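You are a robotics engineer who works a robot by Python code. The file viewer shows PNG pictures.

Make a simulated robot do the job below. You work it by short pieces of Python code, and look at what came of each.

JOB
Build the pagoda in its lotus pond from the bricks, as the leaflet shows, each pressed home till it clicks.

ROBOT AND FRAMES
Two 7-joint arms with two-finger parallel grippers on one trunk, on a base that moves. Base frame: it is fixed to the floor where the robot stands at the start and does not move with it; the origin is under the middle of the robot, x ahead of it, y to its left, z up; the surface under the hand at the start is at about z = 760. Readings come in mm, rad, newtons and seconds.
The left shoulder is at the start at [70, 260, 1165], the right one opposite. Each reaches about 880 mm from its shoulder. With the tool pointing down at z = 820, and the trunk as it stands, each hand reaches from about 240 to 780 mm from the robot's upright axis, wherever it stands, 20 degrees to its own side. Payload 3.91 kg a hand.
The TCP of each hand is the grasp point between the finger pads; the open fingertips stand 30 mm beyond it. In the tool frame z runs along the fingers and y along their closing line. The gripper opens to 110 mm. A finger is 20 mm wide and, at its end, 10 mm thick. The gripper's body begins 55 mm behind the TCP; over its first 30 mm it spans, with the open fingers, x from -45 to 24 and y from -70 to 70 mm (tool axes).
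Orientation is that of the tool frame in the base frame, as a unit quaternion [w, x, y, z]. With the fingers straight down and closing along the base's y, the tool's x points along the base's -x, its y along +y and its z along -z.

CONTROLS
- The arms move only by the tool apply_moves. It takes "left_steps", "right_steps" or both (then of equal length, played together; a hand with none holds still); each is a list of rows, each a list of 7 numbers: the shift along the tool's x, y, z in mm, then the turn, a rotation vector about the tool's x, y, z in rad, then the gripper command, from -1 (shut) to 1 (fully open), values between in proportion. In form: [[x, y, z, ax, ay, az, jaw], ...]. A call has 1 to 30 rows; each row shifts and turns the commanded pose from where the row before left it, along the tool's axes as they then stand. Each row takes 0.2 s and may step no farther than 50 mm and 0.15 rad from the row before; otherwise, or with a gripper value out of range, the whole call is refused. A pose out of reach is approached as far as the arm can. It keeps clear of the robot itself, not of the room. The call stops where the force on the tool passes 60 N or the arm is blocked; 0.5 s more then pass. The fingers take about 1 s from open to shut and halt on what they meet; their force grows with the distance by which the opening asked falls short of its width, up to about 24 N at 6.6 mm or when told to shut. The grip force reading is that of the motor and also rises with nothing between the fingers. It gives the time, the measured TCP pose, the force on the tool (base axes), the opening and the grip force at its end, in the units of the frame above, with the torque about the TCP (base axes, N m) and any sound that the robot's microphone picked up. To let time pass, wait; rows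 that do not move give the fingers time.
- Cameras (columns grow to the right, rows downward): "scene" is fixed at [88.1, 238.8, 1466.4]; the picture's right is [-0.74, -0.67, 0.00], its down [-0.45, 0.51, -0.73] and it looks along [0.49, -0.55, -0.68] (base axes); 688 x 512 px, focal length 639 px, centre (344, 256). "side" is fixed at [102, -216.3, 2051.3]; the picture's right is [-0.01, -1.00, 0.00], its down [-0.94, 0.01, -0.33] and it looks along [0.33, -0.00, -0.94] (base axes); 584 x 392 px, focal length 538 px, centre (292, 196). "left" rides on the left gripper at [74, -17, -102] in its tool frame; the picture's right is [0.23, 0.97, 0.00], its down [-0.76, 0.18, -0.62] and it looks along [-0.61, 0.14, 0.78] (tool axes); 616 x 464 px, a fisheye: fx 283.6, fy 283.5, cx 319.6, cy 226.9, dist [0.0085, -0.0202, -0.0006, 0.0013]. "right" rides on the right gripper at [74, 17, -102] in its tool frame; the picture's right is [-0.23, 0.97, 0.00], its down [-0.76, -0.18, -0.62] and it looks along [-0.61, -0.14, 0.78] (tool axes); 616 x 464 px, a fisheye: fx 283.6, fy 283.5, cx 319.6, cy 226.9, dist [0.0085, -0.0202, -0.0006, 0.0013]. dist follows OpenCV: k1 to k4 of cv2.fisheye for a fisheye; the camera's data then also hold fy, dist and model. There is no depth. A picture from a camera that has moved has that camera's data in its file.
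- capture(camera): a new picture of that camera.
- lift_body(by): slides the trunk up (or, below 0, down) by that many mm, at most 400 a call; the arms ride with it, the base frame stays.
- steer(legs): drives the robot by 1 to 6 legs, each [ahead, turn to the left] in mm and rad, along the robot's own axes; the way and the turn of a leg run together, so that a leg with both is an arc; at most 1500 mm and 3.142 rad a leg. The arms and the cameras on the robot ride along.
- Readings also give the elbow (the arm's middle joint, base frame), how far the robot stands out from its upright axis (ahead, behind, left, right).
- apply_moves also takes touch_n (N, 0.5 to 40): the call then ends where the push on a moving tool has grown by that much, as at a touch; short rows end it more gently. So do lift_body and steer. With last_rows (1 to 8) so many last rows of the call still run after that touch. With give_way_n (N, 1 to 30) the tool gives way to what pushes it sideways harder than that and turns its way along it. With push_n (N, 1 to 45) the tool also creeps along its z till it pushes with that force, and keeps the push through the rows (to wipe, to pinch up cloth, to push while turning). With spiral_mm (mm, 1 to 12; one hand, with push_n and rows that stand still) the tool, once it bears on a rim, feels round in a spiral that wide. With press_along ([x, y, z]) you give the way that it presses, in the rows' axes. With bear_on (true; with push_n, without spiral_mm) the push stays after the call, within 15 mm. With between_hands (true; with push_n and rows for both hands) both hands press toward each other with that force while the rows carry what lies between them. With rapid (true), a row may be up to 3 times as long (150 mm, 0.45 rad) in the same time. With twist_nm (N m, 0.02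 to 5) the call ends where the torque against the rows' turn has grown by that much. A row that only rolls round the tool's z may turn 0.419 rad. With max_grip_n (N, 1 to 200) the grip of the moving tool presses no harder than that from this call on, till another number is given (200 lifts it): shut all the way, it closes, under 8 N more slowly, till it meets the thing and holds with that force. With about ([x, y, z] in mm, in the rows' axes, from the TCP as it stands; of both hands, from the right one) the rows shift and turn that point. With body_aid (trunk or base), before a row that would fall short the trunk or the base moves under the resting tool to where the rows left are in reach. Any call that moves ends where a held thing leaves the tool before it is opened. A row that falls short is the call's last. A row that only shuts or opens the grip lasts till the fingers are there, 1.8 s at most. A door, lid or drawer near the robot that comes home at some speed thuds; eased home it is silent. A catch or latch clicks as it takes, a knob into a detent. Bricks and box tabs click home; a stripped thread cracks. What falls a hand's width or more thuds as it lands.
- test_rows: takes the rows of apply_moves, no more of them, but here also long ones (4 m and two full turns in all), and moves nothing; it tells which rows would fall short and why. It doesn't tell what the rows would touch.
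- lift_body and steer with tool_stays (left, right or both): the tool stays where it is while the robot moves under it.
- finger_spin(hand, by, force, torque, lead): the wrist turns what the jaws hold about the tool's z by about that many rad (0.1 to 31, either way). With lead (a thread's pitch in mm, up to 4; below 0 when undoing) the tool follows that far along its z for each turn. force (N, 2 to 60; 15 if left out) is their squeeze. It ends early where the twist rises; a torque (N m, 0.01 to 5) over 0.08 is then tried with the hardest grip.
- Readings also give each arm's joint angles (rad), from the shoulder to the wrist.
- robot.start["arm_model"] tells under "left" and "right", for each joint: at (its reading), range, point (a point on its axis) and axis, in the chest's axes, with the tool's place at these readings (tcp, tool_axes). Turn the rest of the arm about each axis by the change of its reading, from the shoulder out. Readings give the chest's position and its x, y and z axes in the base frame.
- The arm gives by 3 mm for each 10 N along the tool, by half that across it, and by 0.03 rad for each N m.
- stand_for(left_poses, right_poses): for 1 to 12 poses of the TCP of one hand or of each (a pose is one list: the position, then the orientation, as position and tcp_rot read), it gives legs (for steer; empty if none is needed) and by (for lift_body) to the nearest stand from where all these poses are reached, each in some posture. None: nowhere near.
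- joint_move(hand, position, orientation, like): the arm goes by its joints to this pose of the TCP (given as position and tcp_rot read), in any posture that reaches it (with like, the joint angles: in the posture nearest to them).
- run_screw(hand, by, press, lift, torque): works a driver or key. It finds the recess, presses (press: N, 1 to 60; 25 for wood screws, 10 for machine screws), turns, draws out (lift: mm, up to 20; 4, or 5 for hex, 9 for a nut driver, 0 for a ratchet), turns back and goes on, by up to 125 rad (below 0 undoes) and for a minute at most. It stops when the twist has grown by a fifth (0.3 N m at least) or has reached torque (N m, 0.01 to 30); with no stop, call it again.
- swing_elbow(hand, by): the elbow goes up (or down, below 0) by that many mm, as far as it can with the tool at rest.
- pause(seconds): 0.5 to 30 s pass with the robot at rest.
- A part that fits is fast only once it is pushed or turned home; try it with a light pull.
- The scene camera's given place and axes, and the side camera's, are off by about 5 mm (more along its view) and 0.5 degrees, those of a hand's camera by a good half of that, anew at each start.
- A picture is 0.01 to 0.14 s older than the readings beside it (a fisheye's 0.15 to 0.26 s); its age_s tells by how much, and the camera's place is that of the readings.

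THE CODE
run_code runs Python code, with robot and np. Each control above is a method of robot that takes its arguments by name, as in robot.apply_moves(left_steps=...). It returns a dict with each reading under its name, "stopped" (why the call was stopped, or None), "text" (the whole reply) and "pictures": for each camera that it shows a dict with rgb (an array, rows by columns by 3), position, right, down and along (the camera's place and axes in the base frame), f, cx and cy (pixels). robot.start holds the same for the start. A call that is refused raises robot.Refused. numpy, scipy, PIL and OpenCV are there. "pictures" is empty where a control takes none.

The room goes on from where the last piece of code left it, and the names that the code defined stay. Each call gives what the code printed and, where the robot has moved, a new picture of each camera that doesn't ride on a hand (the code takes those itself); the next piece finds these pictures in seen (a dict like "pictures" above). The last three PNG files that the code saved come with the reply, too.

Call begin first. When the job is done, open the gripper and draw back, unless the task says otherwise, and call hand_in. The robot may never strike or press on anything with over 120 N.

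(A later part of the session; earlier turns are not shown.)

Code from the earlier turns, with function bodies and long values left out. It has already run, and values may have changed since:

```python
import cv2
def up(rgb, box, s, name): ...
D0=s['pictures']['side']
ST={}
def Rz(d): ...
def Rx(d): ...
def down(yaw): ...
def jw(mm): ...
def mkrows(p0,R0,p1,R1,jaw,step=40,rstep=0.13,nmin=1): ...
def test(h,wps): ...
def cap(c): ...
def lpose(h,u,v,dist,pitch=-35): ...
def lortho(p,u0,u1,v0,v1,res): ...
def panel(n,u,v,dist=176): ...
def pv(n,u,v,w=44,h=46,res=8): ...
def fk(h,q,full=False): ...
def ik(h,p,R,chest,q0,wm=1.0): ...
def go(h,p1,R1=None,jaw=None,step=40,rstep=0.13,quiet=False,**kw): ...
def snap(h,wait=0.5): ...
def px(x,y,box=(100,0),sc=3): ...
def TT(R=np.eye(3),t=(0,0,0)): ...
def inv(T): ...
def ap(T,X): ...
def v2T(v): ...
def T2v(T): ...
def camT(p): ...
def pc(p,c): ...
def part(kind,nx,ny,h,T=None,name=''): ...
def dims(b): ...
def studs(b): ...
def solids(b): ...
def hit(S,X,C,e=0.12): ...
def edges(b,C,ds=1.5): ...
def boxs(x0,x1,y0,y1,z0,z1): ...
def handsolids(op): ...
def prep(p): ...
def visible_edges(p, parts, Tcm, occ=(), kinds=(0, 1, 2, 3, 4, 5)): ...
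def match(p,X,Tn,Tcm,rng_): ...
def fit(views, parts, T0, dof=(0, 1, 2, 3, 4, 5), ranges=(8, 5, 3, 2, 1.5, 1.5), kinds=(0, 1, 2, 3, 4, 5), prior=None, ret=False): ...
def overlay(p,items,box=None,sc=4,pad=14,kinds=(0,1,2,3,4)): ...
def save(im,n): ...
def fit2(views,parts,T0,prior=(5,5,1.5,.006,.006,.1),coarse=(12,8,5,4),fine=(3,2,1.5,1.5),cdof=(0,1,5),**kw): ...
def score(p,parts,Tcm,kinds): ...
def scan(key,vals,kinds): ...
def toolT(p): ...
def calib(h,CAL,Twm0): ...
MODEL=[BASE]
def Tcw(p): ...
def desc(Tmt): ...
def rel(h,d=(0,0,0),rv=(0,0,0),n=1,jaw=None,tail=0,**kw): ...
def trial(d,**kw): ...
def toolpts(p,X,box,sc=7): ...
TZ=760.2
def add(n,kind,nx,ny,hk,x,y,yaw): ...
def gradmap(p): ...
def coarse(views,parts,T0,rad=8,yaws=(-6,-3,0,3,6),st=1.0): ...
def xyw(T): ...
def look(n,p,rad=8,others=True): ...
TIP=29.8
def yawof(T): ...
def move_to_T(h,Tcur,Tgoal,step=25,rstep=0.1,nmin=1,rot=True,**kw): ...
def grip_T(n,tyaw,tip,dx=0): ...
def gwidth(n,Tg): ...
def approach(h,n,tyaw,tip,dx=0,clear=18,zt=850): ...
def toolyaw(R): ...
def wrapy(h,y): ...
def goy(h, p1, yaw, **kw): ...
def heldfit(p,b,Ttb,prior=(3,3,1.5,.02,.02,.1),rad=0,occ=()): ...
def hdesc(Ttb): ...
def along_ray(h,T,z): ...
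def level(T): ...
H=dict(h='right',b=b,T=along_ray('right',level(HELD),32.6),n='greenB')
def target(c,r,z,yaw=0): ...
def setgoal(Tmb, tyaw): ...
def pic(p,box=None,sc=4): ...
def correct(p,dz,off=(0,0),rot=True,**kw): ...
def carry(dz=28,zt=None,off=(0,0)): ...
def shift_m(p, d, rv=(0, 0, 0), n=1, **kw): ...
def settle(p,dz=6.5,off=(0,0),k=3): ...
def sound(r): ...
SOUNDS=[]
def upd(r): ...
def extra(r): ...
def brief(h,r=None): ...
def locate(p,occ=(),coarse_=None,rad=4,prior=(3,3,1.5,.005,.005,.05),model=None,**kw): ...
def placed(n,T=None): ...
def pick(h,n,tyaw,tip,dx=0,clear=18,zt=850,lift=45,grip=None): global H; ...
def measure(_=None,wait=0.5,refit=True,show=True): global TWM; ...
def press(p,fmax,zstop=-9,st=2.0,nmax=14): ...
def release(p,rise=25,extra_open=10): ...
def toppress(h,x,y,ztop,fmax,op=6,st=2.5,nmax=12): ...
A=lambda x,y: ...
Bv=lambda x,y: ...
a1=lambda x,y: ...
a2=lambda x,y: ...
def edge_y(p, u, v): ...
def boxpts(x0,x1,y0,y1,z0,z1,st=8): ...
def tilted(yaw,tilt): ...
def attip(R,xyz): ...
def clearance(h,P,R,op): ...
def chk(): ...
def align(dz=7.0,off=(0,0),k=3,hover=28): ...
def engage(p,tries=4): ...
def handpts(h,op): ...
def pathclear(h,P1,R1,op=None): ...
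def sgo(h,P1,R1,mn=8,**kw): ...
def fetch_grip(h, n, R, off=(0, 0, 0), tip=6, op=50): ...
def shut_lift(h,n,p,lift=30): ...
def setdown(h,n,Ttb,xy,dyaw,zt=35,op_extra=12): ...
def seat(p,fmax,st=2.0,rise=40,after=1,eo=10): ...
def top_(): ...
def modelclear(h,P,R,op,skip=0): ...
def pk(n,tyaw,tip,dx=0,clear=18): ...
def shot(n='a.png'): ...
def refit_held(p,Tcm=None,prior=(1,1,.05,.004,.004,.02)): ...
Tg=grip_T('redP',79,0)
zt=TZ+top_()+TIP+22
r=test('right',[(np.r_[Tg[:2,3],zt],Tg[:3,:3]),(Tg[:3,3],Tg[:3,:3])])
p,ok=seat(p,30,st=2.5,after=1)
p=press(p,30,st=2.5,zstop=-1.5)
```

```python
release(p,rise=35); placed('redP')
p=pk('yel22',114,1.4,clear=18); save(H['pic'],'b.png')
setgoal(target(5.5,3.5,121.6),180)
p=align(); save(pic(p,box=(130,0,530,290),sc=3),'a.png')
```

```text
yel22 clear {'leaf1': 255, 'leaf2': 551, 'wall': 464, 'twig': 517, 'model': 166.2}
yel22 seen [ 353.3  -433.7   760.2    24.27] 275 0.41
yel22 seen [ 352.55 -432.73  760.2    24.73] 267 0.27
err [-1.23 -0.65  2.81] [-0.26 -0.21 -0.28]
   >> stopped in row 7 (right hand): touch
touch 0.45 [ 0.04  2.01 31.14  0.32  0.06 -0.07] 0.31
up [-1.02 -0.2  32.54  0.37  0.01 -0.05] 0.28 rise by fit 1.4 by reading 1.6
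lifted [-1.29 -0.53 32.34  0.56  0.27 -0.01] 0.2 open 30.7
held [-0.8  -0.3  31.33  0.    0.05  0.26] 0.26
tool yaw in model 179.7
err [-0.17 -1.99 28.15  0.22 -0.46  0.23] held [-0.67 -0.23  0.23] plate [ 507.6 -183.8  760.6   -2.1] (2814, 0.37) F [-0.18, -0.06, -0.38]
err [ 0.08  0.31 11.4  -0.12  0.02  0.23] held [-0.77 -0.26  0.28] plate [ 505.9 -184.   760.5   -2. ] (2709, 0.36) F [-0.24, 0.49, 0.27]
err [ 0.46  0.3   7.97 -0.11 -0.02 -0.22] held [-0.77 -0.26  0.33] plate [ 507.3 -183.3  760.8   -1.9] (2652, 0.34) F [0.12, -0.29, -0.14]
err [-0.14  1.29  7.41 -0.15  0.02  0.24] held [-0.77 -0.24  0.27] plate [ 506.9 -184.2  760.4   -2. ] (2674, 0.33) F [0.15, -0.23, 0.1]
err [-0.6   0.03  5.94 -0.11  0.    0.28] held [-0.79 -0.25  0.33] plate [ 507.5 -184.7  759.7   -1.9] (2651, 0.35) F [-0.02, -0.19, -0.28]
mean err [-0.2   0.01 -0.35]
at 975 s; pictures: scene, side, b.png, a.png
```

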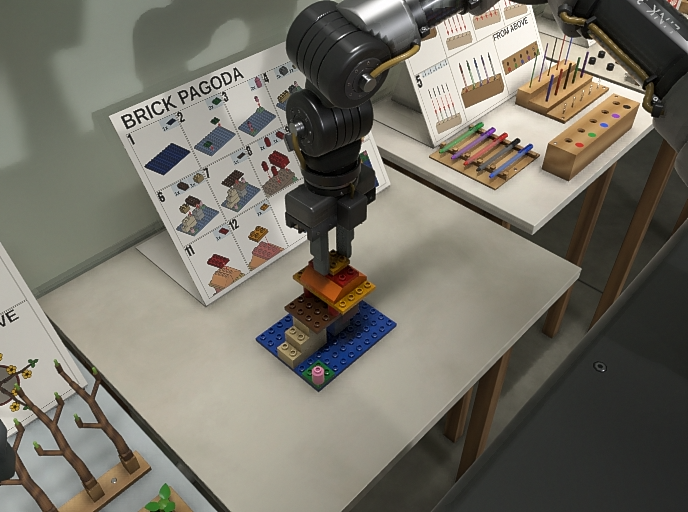

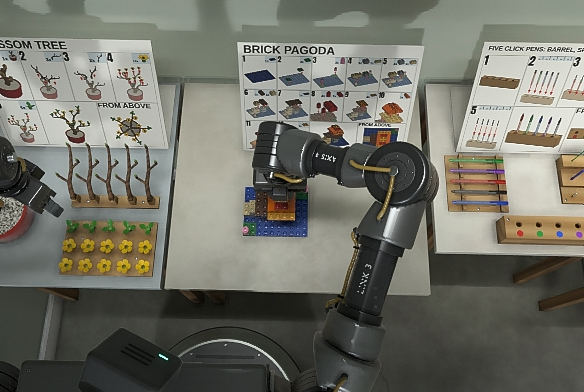

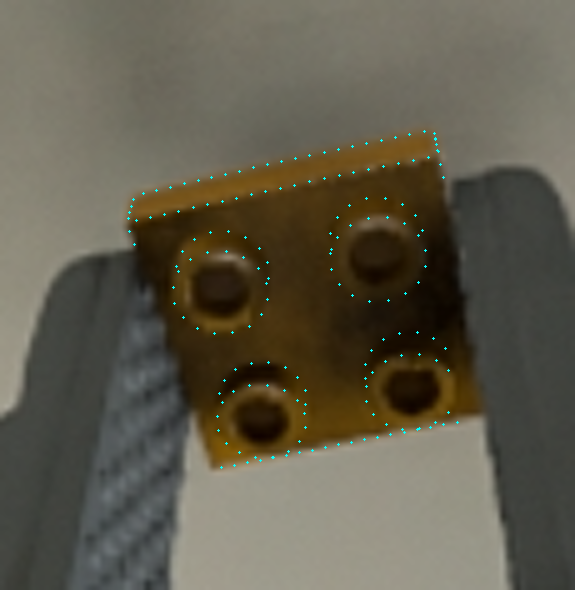

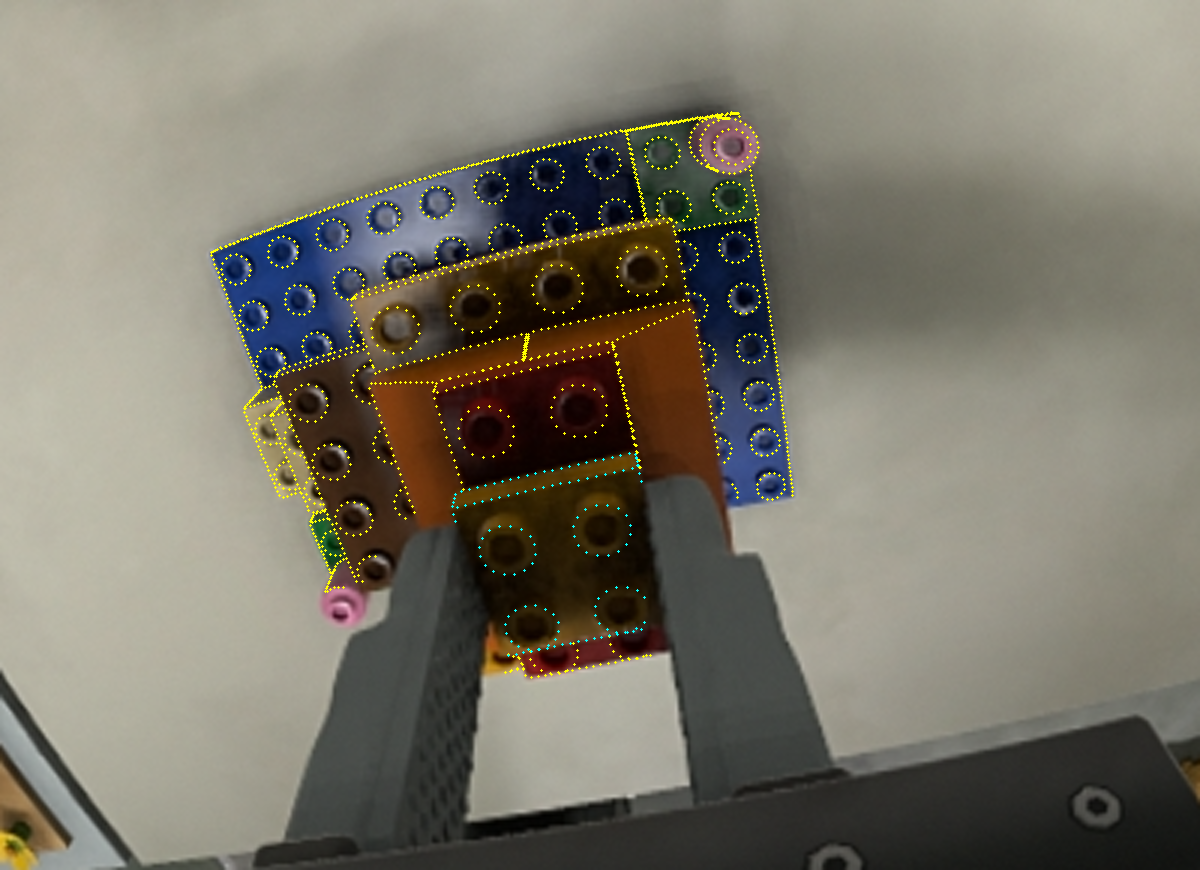

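```python
p,ok=seat(p,22,st=2.0,after=1); print(ok,len(SOUNDS),SOUNDS)
```

```text
>> stopped in row 5 (right hand): touch
err [-0.3  -0.15  2.89 -0.16 -0.01  0.14] held [-0.75 -0.25  0.23] plate [ 507.  -183.5  761.    -1.8] (2652, 0.34) F [-0.36, 0.07, 0.35]
err [-0.28 -0.15  2.91 -0.16 -0.02  0.13] held [-0.75 -0.24  0.22] plate [ 507.  -183.5  761.    -1.8] (2642, 0.34) F [-0.23, -0.39, 2.8]
err [-0.27 -0.13  2.76 -0.18 -0.07  0.07] held [-0.76 -0.26  0.19] plate [ 507.1 -183.5  761.    -1.8] (2630, 0.35) F [-0.08, -1.11, 6.79]
err [-0.26 -0.13  2.25 -0.2  -0.18  0.07] held [-0.74 -0.25  0.19] plate [ 507.4 -182.9  760.7   -1.9] (2614, 0.35) F [-0.45, -1.57, 11.21]
   **  heard: click
err [-0.39 -0.14 -0.18 -0.12 -0.17  0.31] held [-0.83 -0.21  0.43] plate [ 506.9 -183.   759.5   -2. ] (2594, 0.33) F [1.3, -0.26, 10.17]
err [-0.42 -0.12 -0.33 -0.08 -0.09  0.23] held [-0.86 -0.25  0.3 ] plate [ 507.2 -182.9  759.6   -2. ] (2568, 0.31) F [-0.06, 0.87, 11.26]
True 20 [(149.9, 'heard: click'), (188.2, 'heard: click'), (223.3, 'heard: click'), (301.4, 'heard: click'), (418.5, 'heard: click'), (455.8, 'heard: click'), (493.2, 'heard: click'), (527.1, 'heard: click'), (562.4, 'heard: click'), (598.1, 'heard: click'), (633.6, 'heard: click'), (664.3, 'heard: click'), (698.3, 'heard: click'), (736.9, 'heard: click'), (772.3, 'heard: click'), (811.2, 'heard: click'), (854.4, 'heard: click'), (895.4, 'heard: click'), (949.7, 'heard: click'), (983.1, 'heard: click')]
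at 988 s; pictures: scene, side
```

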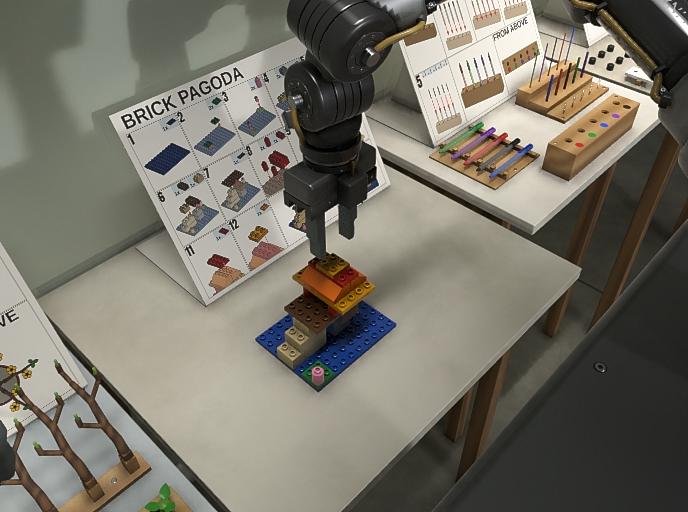

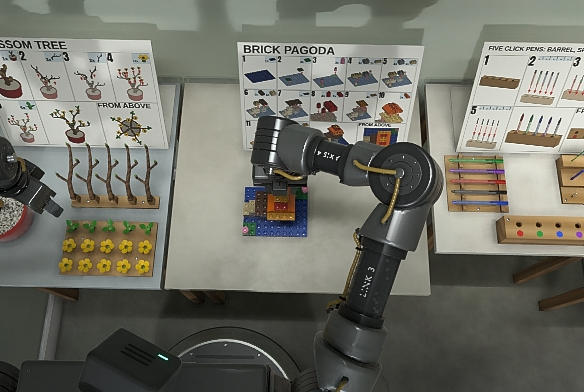

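```python
go('right',(505,-205,990),jaw=1.0,quiet=True); goy('right',(480,-380,960),88)
V=[]
for yw,tipxyz in ((88,(505,-320,800)),(40,(408,-282,800))):
    R=tilted(yw,33); P=attip(R,tipxyz); P1=attip(R,np.array(tipxyz)+[0,0,40])-Rz(yw)@[25,0,0]
    print(modelclear('right',P,R,110),modelclear('right',P1,R,110),(handpts('right',110)@R.T+P)[:,2].min().round(0))
    r=test('right',[(P1,R),(P,R)])
    if 'every row' not in r['text']: continue
    go('right',P1,R,step=25,quiet=True); go('right',P,R,step=15)
    p=snap('right'); locate(p,rad=5); print(p['inf']); V.append(p)
    go('right',P1,R,step=15,quiet=True)
for p,n in zip(V,('a.png','b.png')):
    box=(190,50,470,300)
    a=cv2.resize(p['rgb'][box[1]:box[3],box[0]:box[2]],None,fx=3,fy=3,interpolation=cv2.INTER_CUBIC)
    save(np.hstack([a[::-1,::-1],overlay(p,[(MODEL,p['Tcm'],(255,255,0))],box=box,sc=3,kinds=(0,1,2,3))[::-1,::-1]]),n)
```

```text
49.6 88.4 794.0
every row is in reach
right t 994.8 p [ 503.1 -335.7  824.8] rpy [ -0.3 -33.1  88.3] F [0.8, 0.6, -0.5] T [0.0, -0.01, -0.02] open 109.7 gf 0.0
(2879, 0.46)
87.4 100.2 794.0
every row is in reach
right t 1000.0 p [ 393.4 -290.5  823.8] rpy [ -0.1 -32.9  40.2] F [0.3, 0.2, 1.4] T [-0.01, -0.02, 0.0] open 109.7 gf 0.0
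(2458, 0.43)
at 1002 s; pictures: scene, side, a.png, b.png
```

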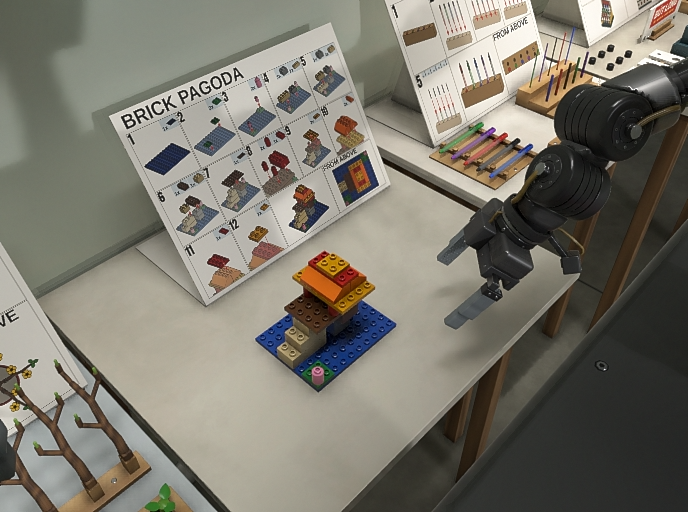

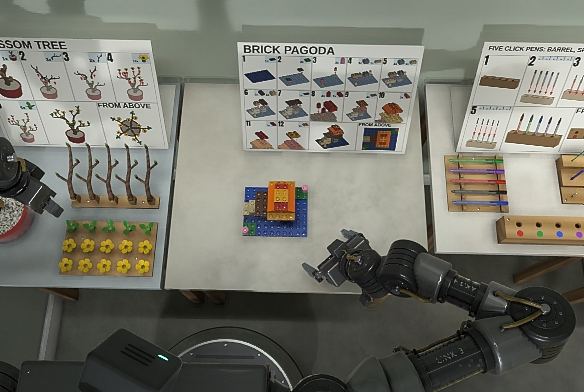

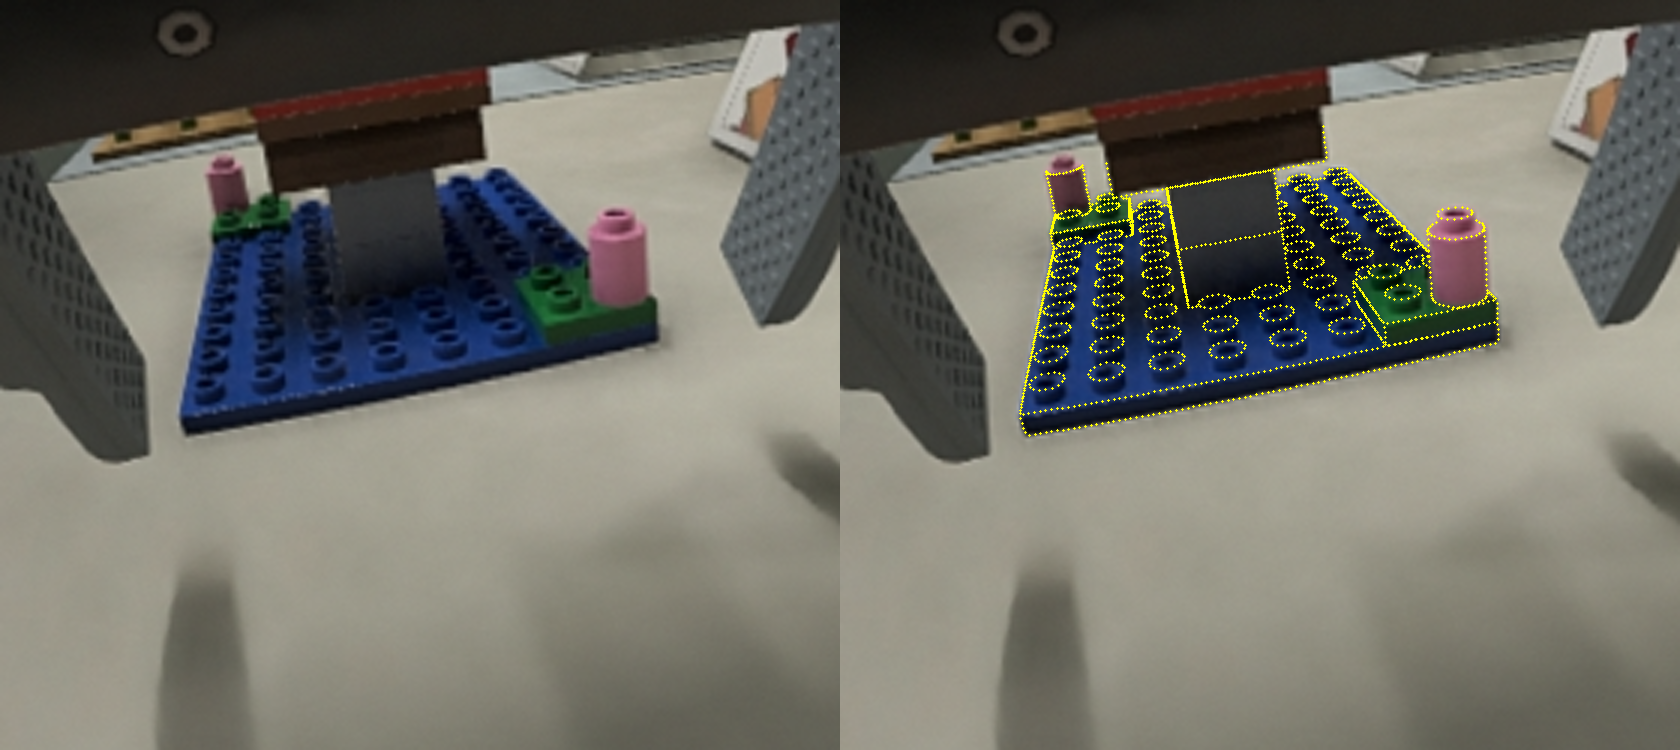

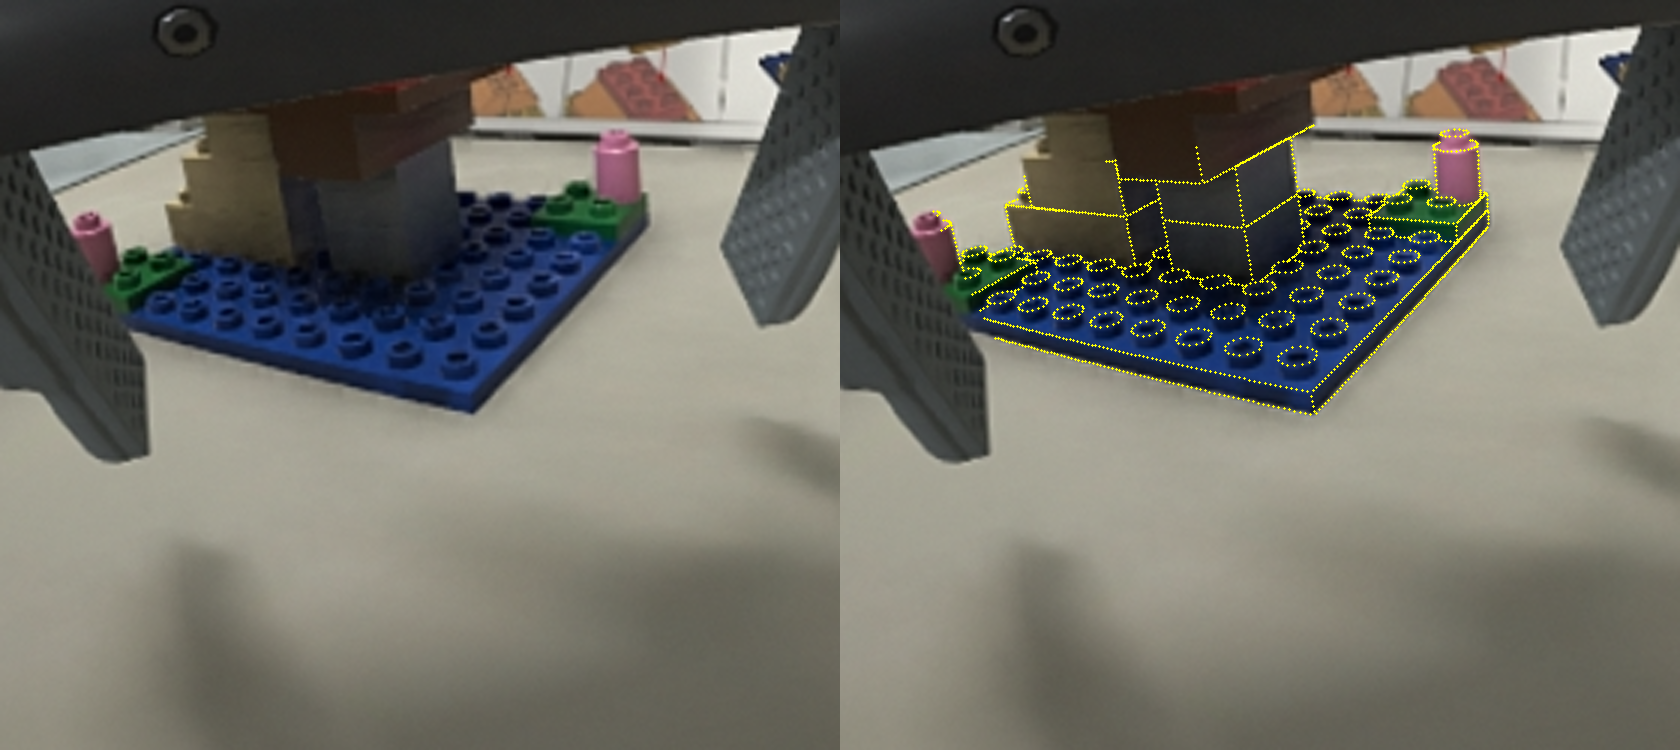

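```python
R=tilted(30,33); P=attip(R,(415,-260,872)); print(modelclear('right',P,R,110))
go('right',P,R,step=20); p=snap('right'); locate(p,rad=5); print(p['inf'])
box=(190,90,470,300)
a=cv2.resize(p['rgb'][box[1]:box[3],box[0]:box[2]],None,fx=3,fy=3,interpolation=cv2.INTER_CUBIC)
save(np.hstack([a[::-1,::-1],overlay(p,[(MODEL,p['Tcm'],(255,255,0))],box=box,sc=3,kinds=(0,1,2,3))[::-1,::-1]]),'a.png')
go('right',(410,-400,1020),down(40),step=30); go('left',(440,260,1085),jaw=1.0)
upd(robot.pause(seconds=2)); print(ST['left_opening'],ST['right_opening'],len(SOUNDS))
sc=cap('scene'); sd=cap('side')
up(sc['rgb'],(240,235,410,400),6,'b.png')
bl=np.stack([D0['rgb'].mean(2),sd['rgb'].mean(2),sd['rgb'].mean(2)],-1).astype(np.uint8); up(bl,(0,20,584,310),2.4,'c.png')
```

```text
65.8
   >> right hand out of reach, approached as far as the arm can: row 3 (row 3: joint 3, 4 at its end (1 is at the shoulder); short by 15.0 mm and 0.052 rad)
right t 1003.2 p [ 396.3 -279.4  886.3] rpy [ -0.  -32.9  32.5] F [0.1, -0.1, 0.2] T [-0.01, -0.02, 0.0] open 109.7 gf 0.0
(3615, 0.37)
right t 1005.6 p [ 410.  -398.6 1022.2] rpy [ 0.2 -0.2 39.6] F [-0.1, -0.4, 0.1] T [0.02, -0.02, 0.01] open 109.7 gf 0.1
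left t 1006.5 p [ 440.3  260.5 1085. ] rpy [ -0.1  -0.3 -30.1] F [0.3, -0.3, 0.0] T [0.01, 0.02, 0.0] open 110.1 gf 0.1
110.1 109.7 20
at 1009 s; pictures: scene, side, a.png, b.png, c.png
```

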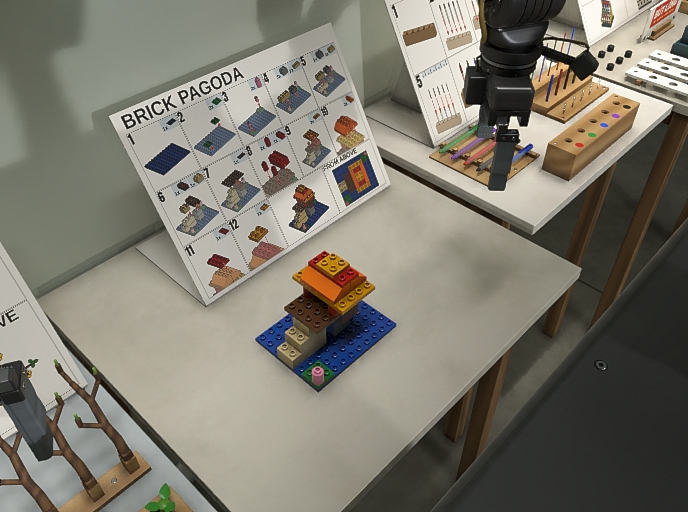

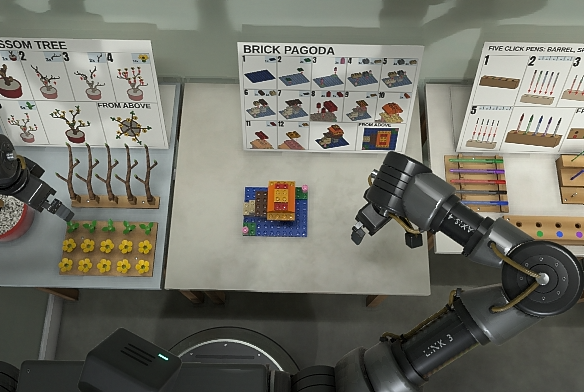

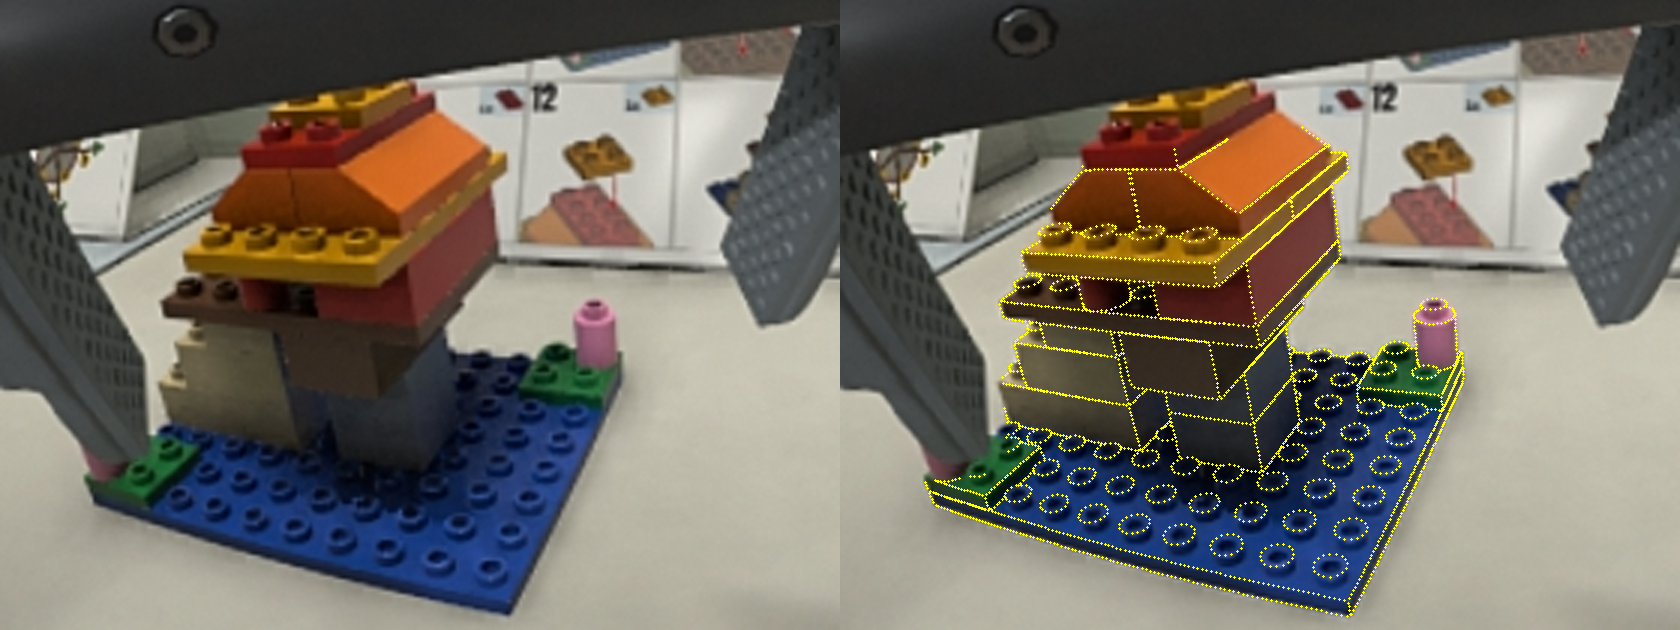

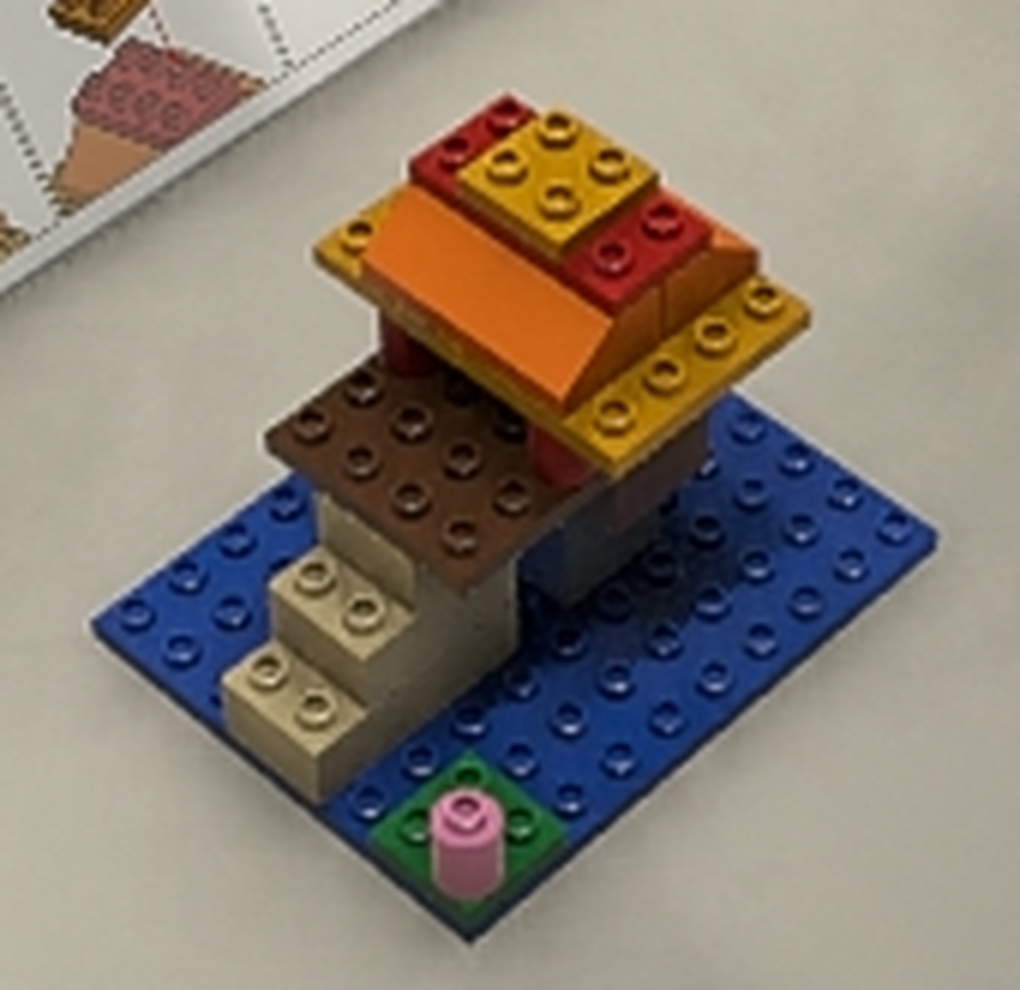

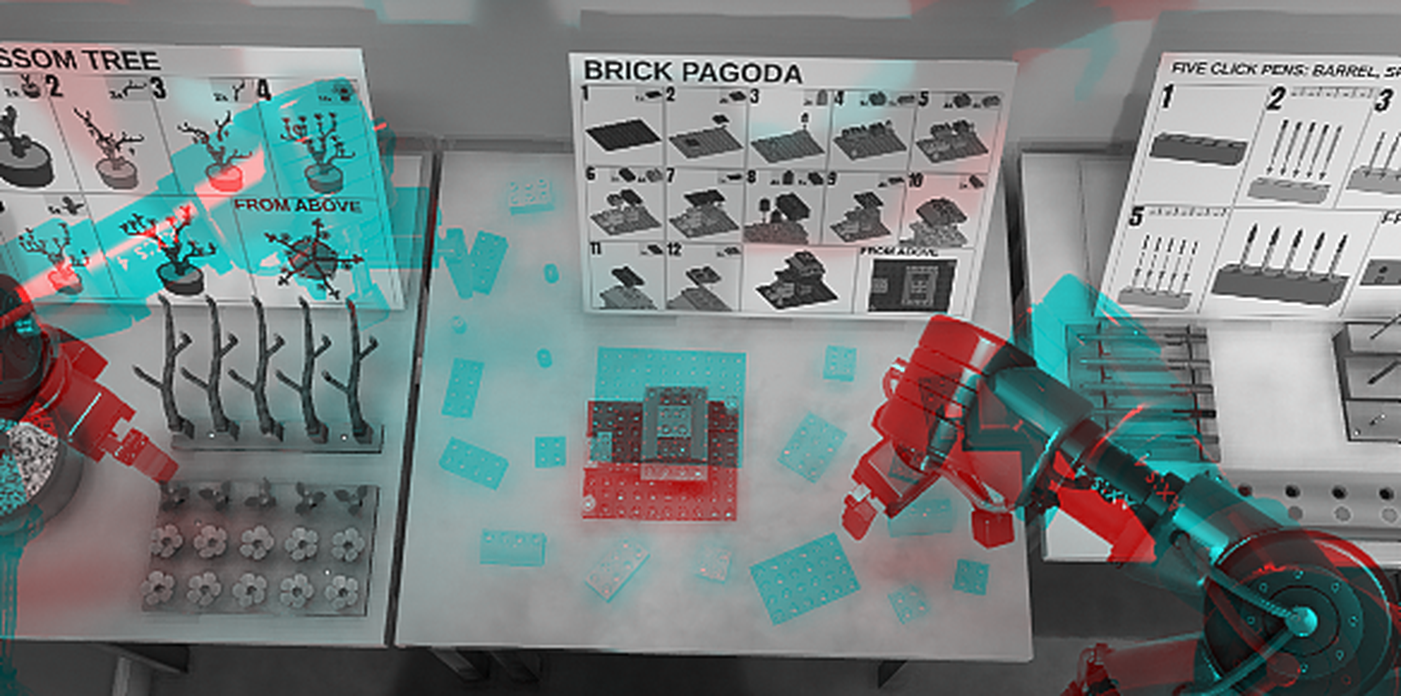

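Request:
hand_in()

```text
Handed in.
```

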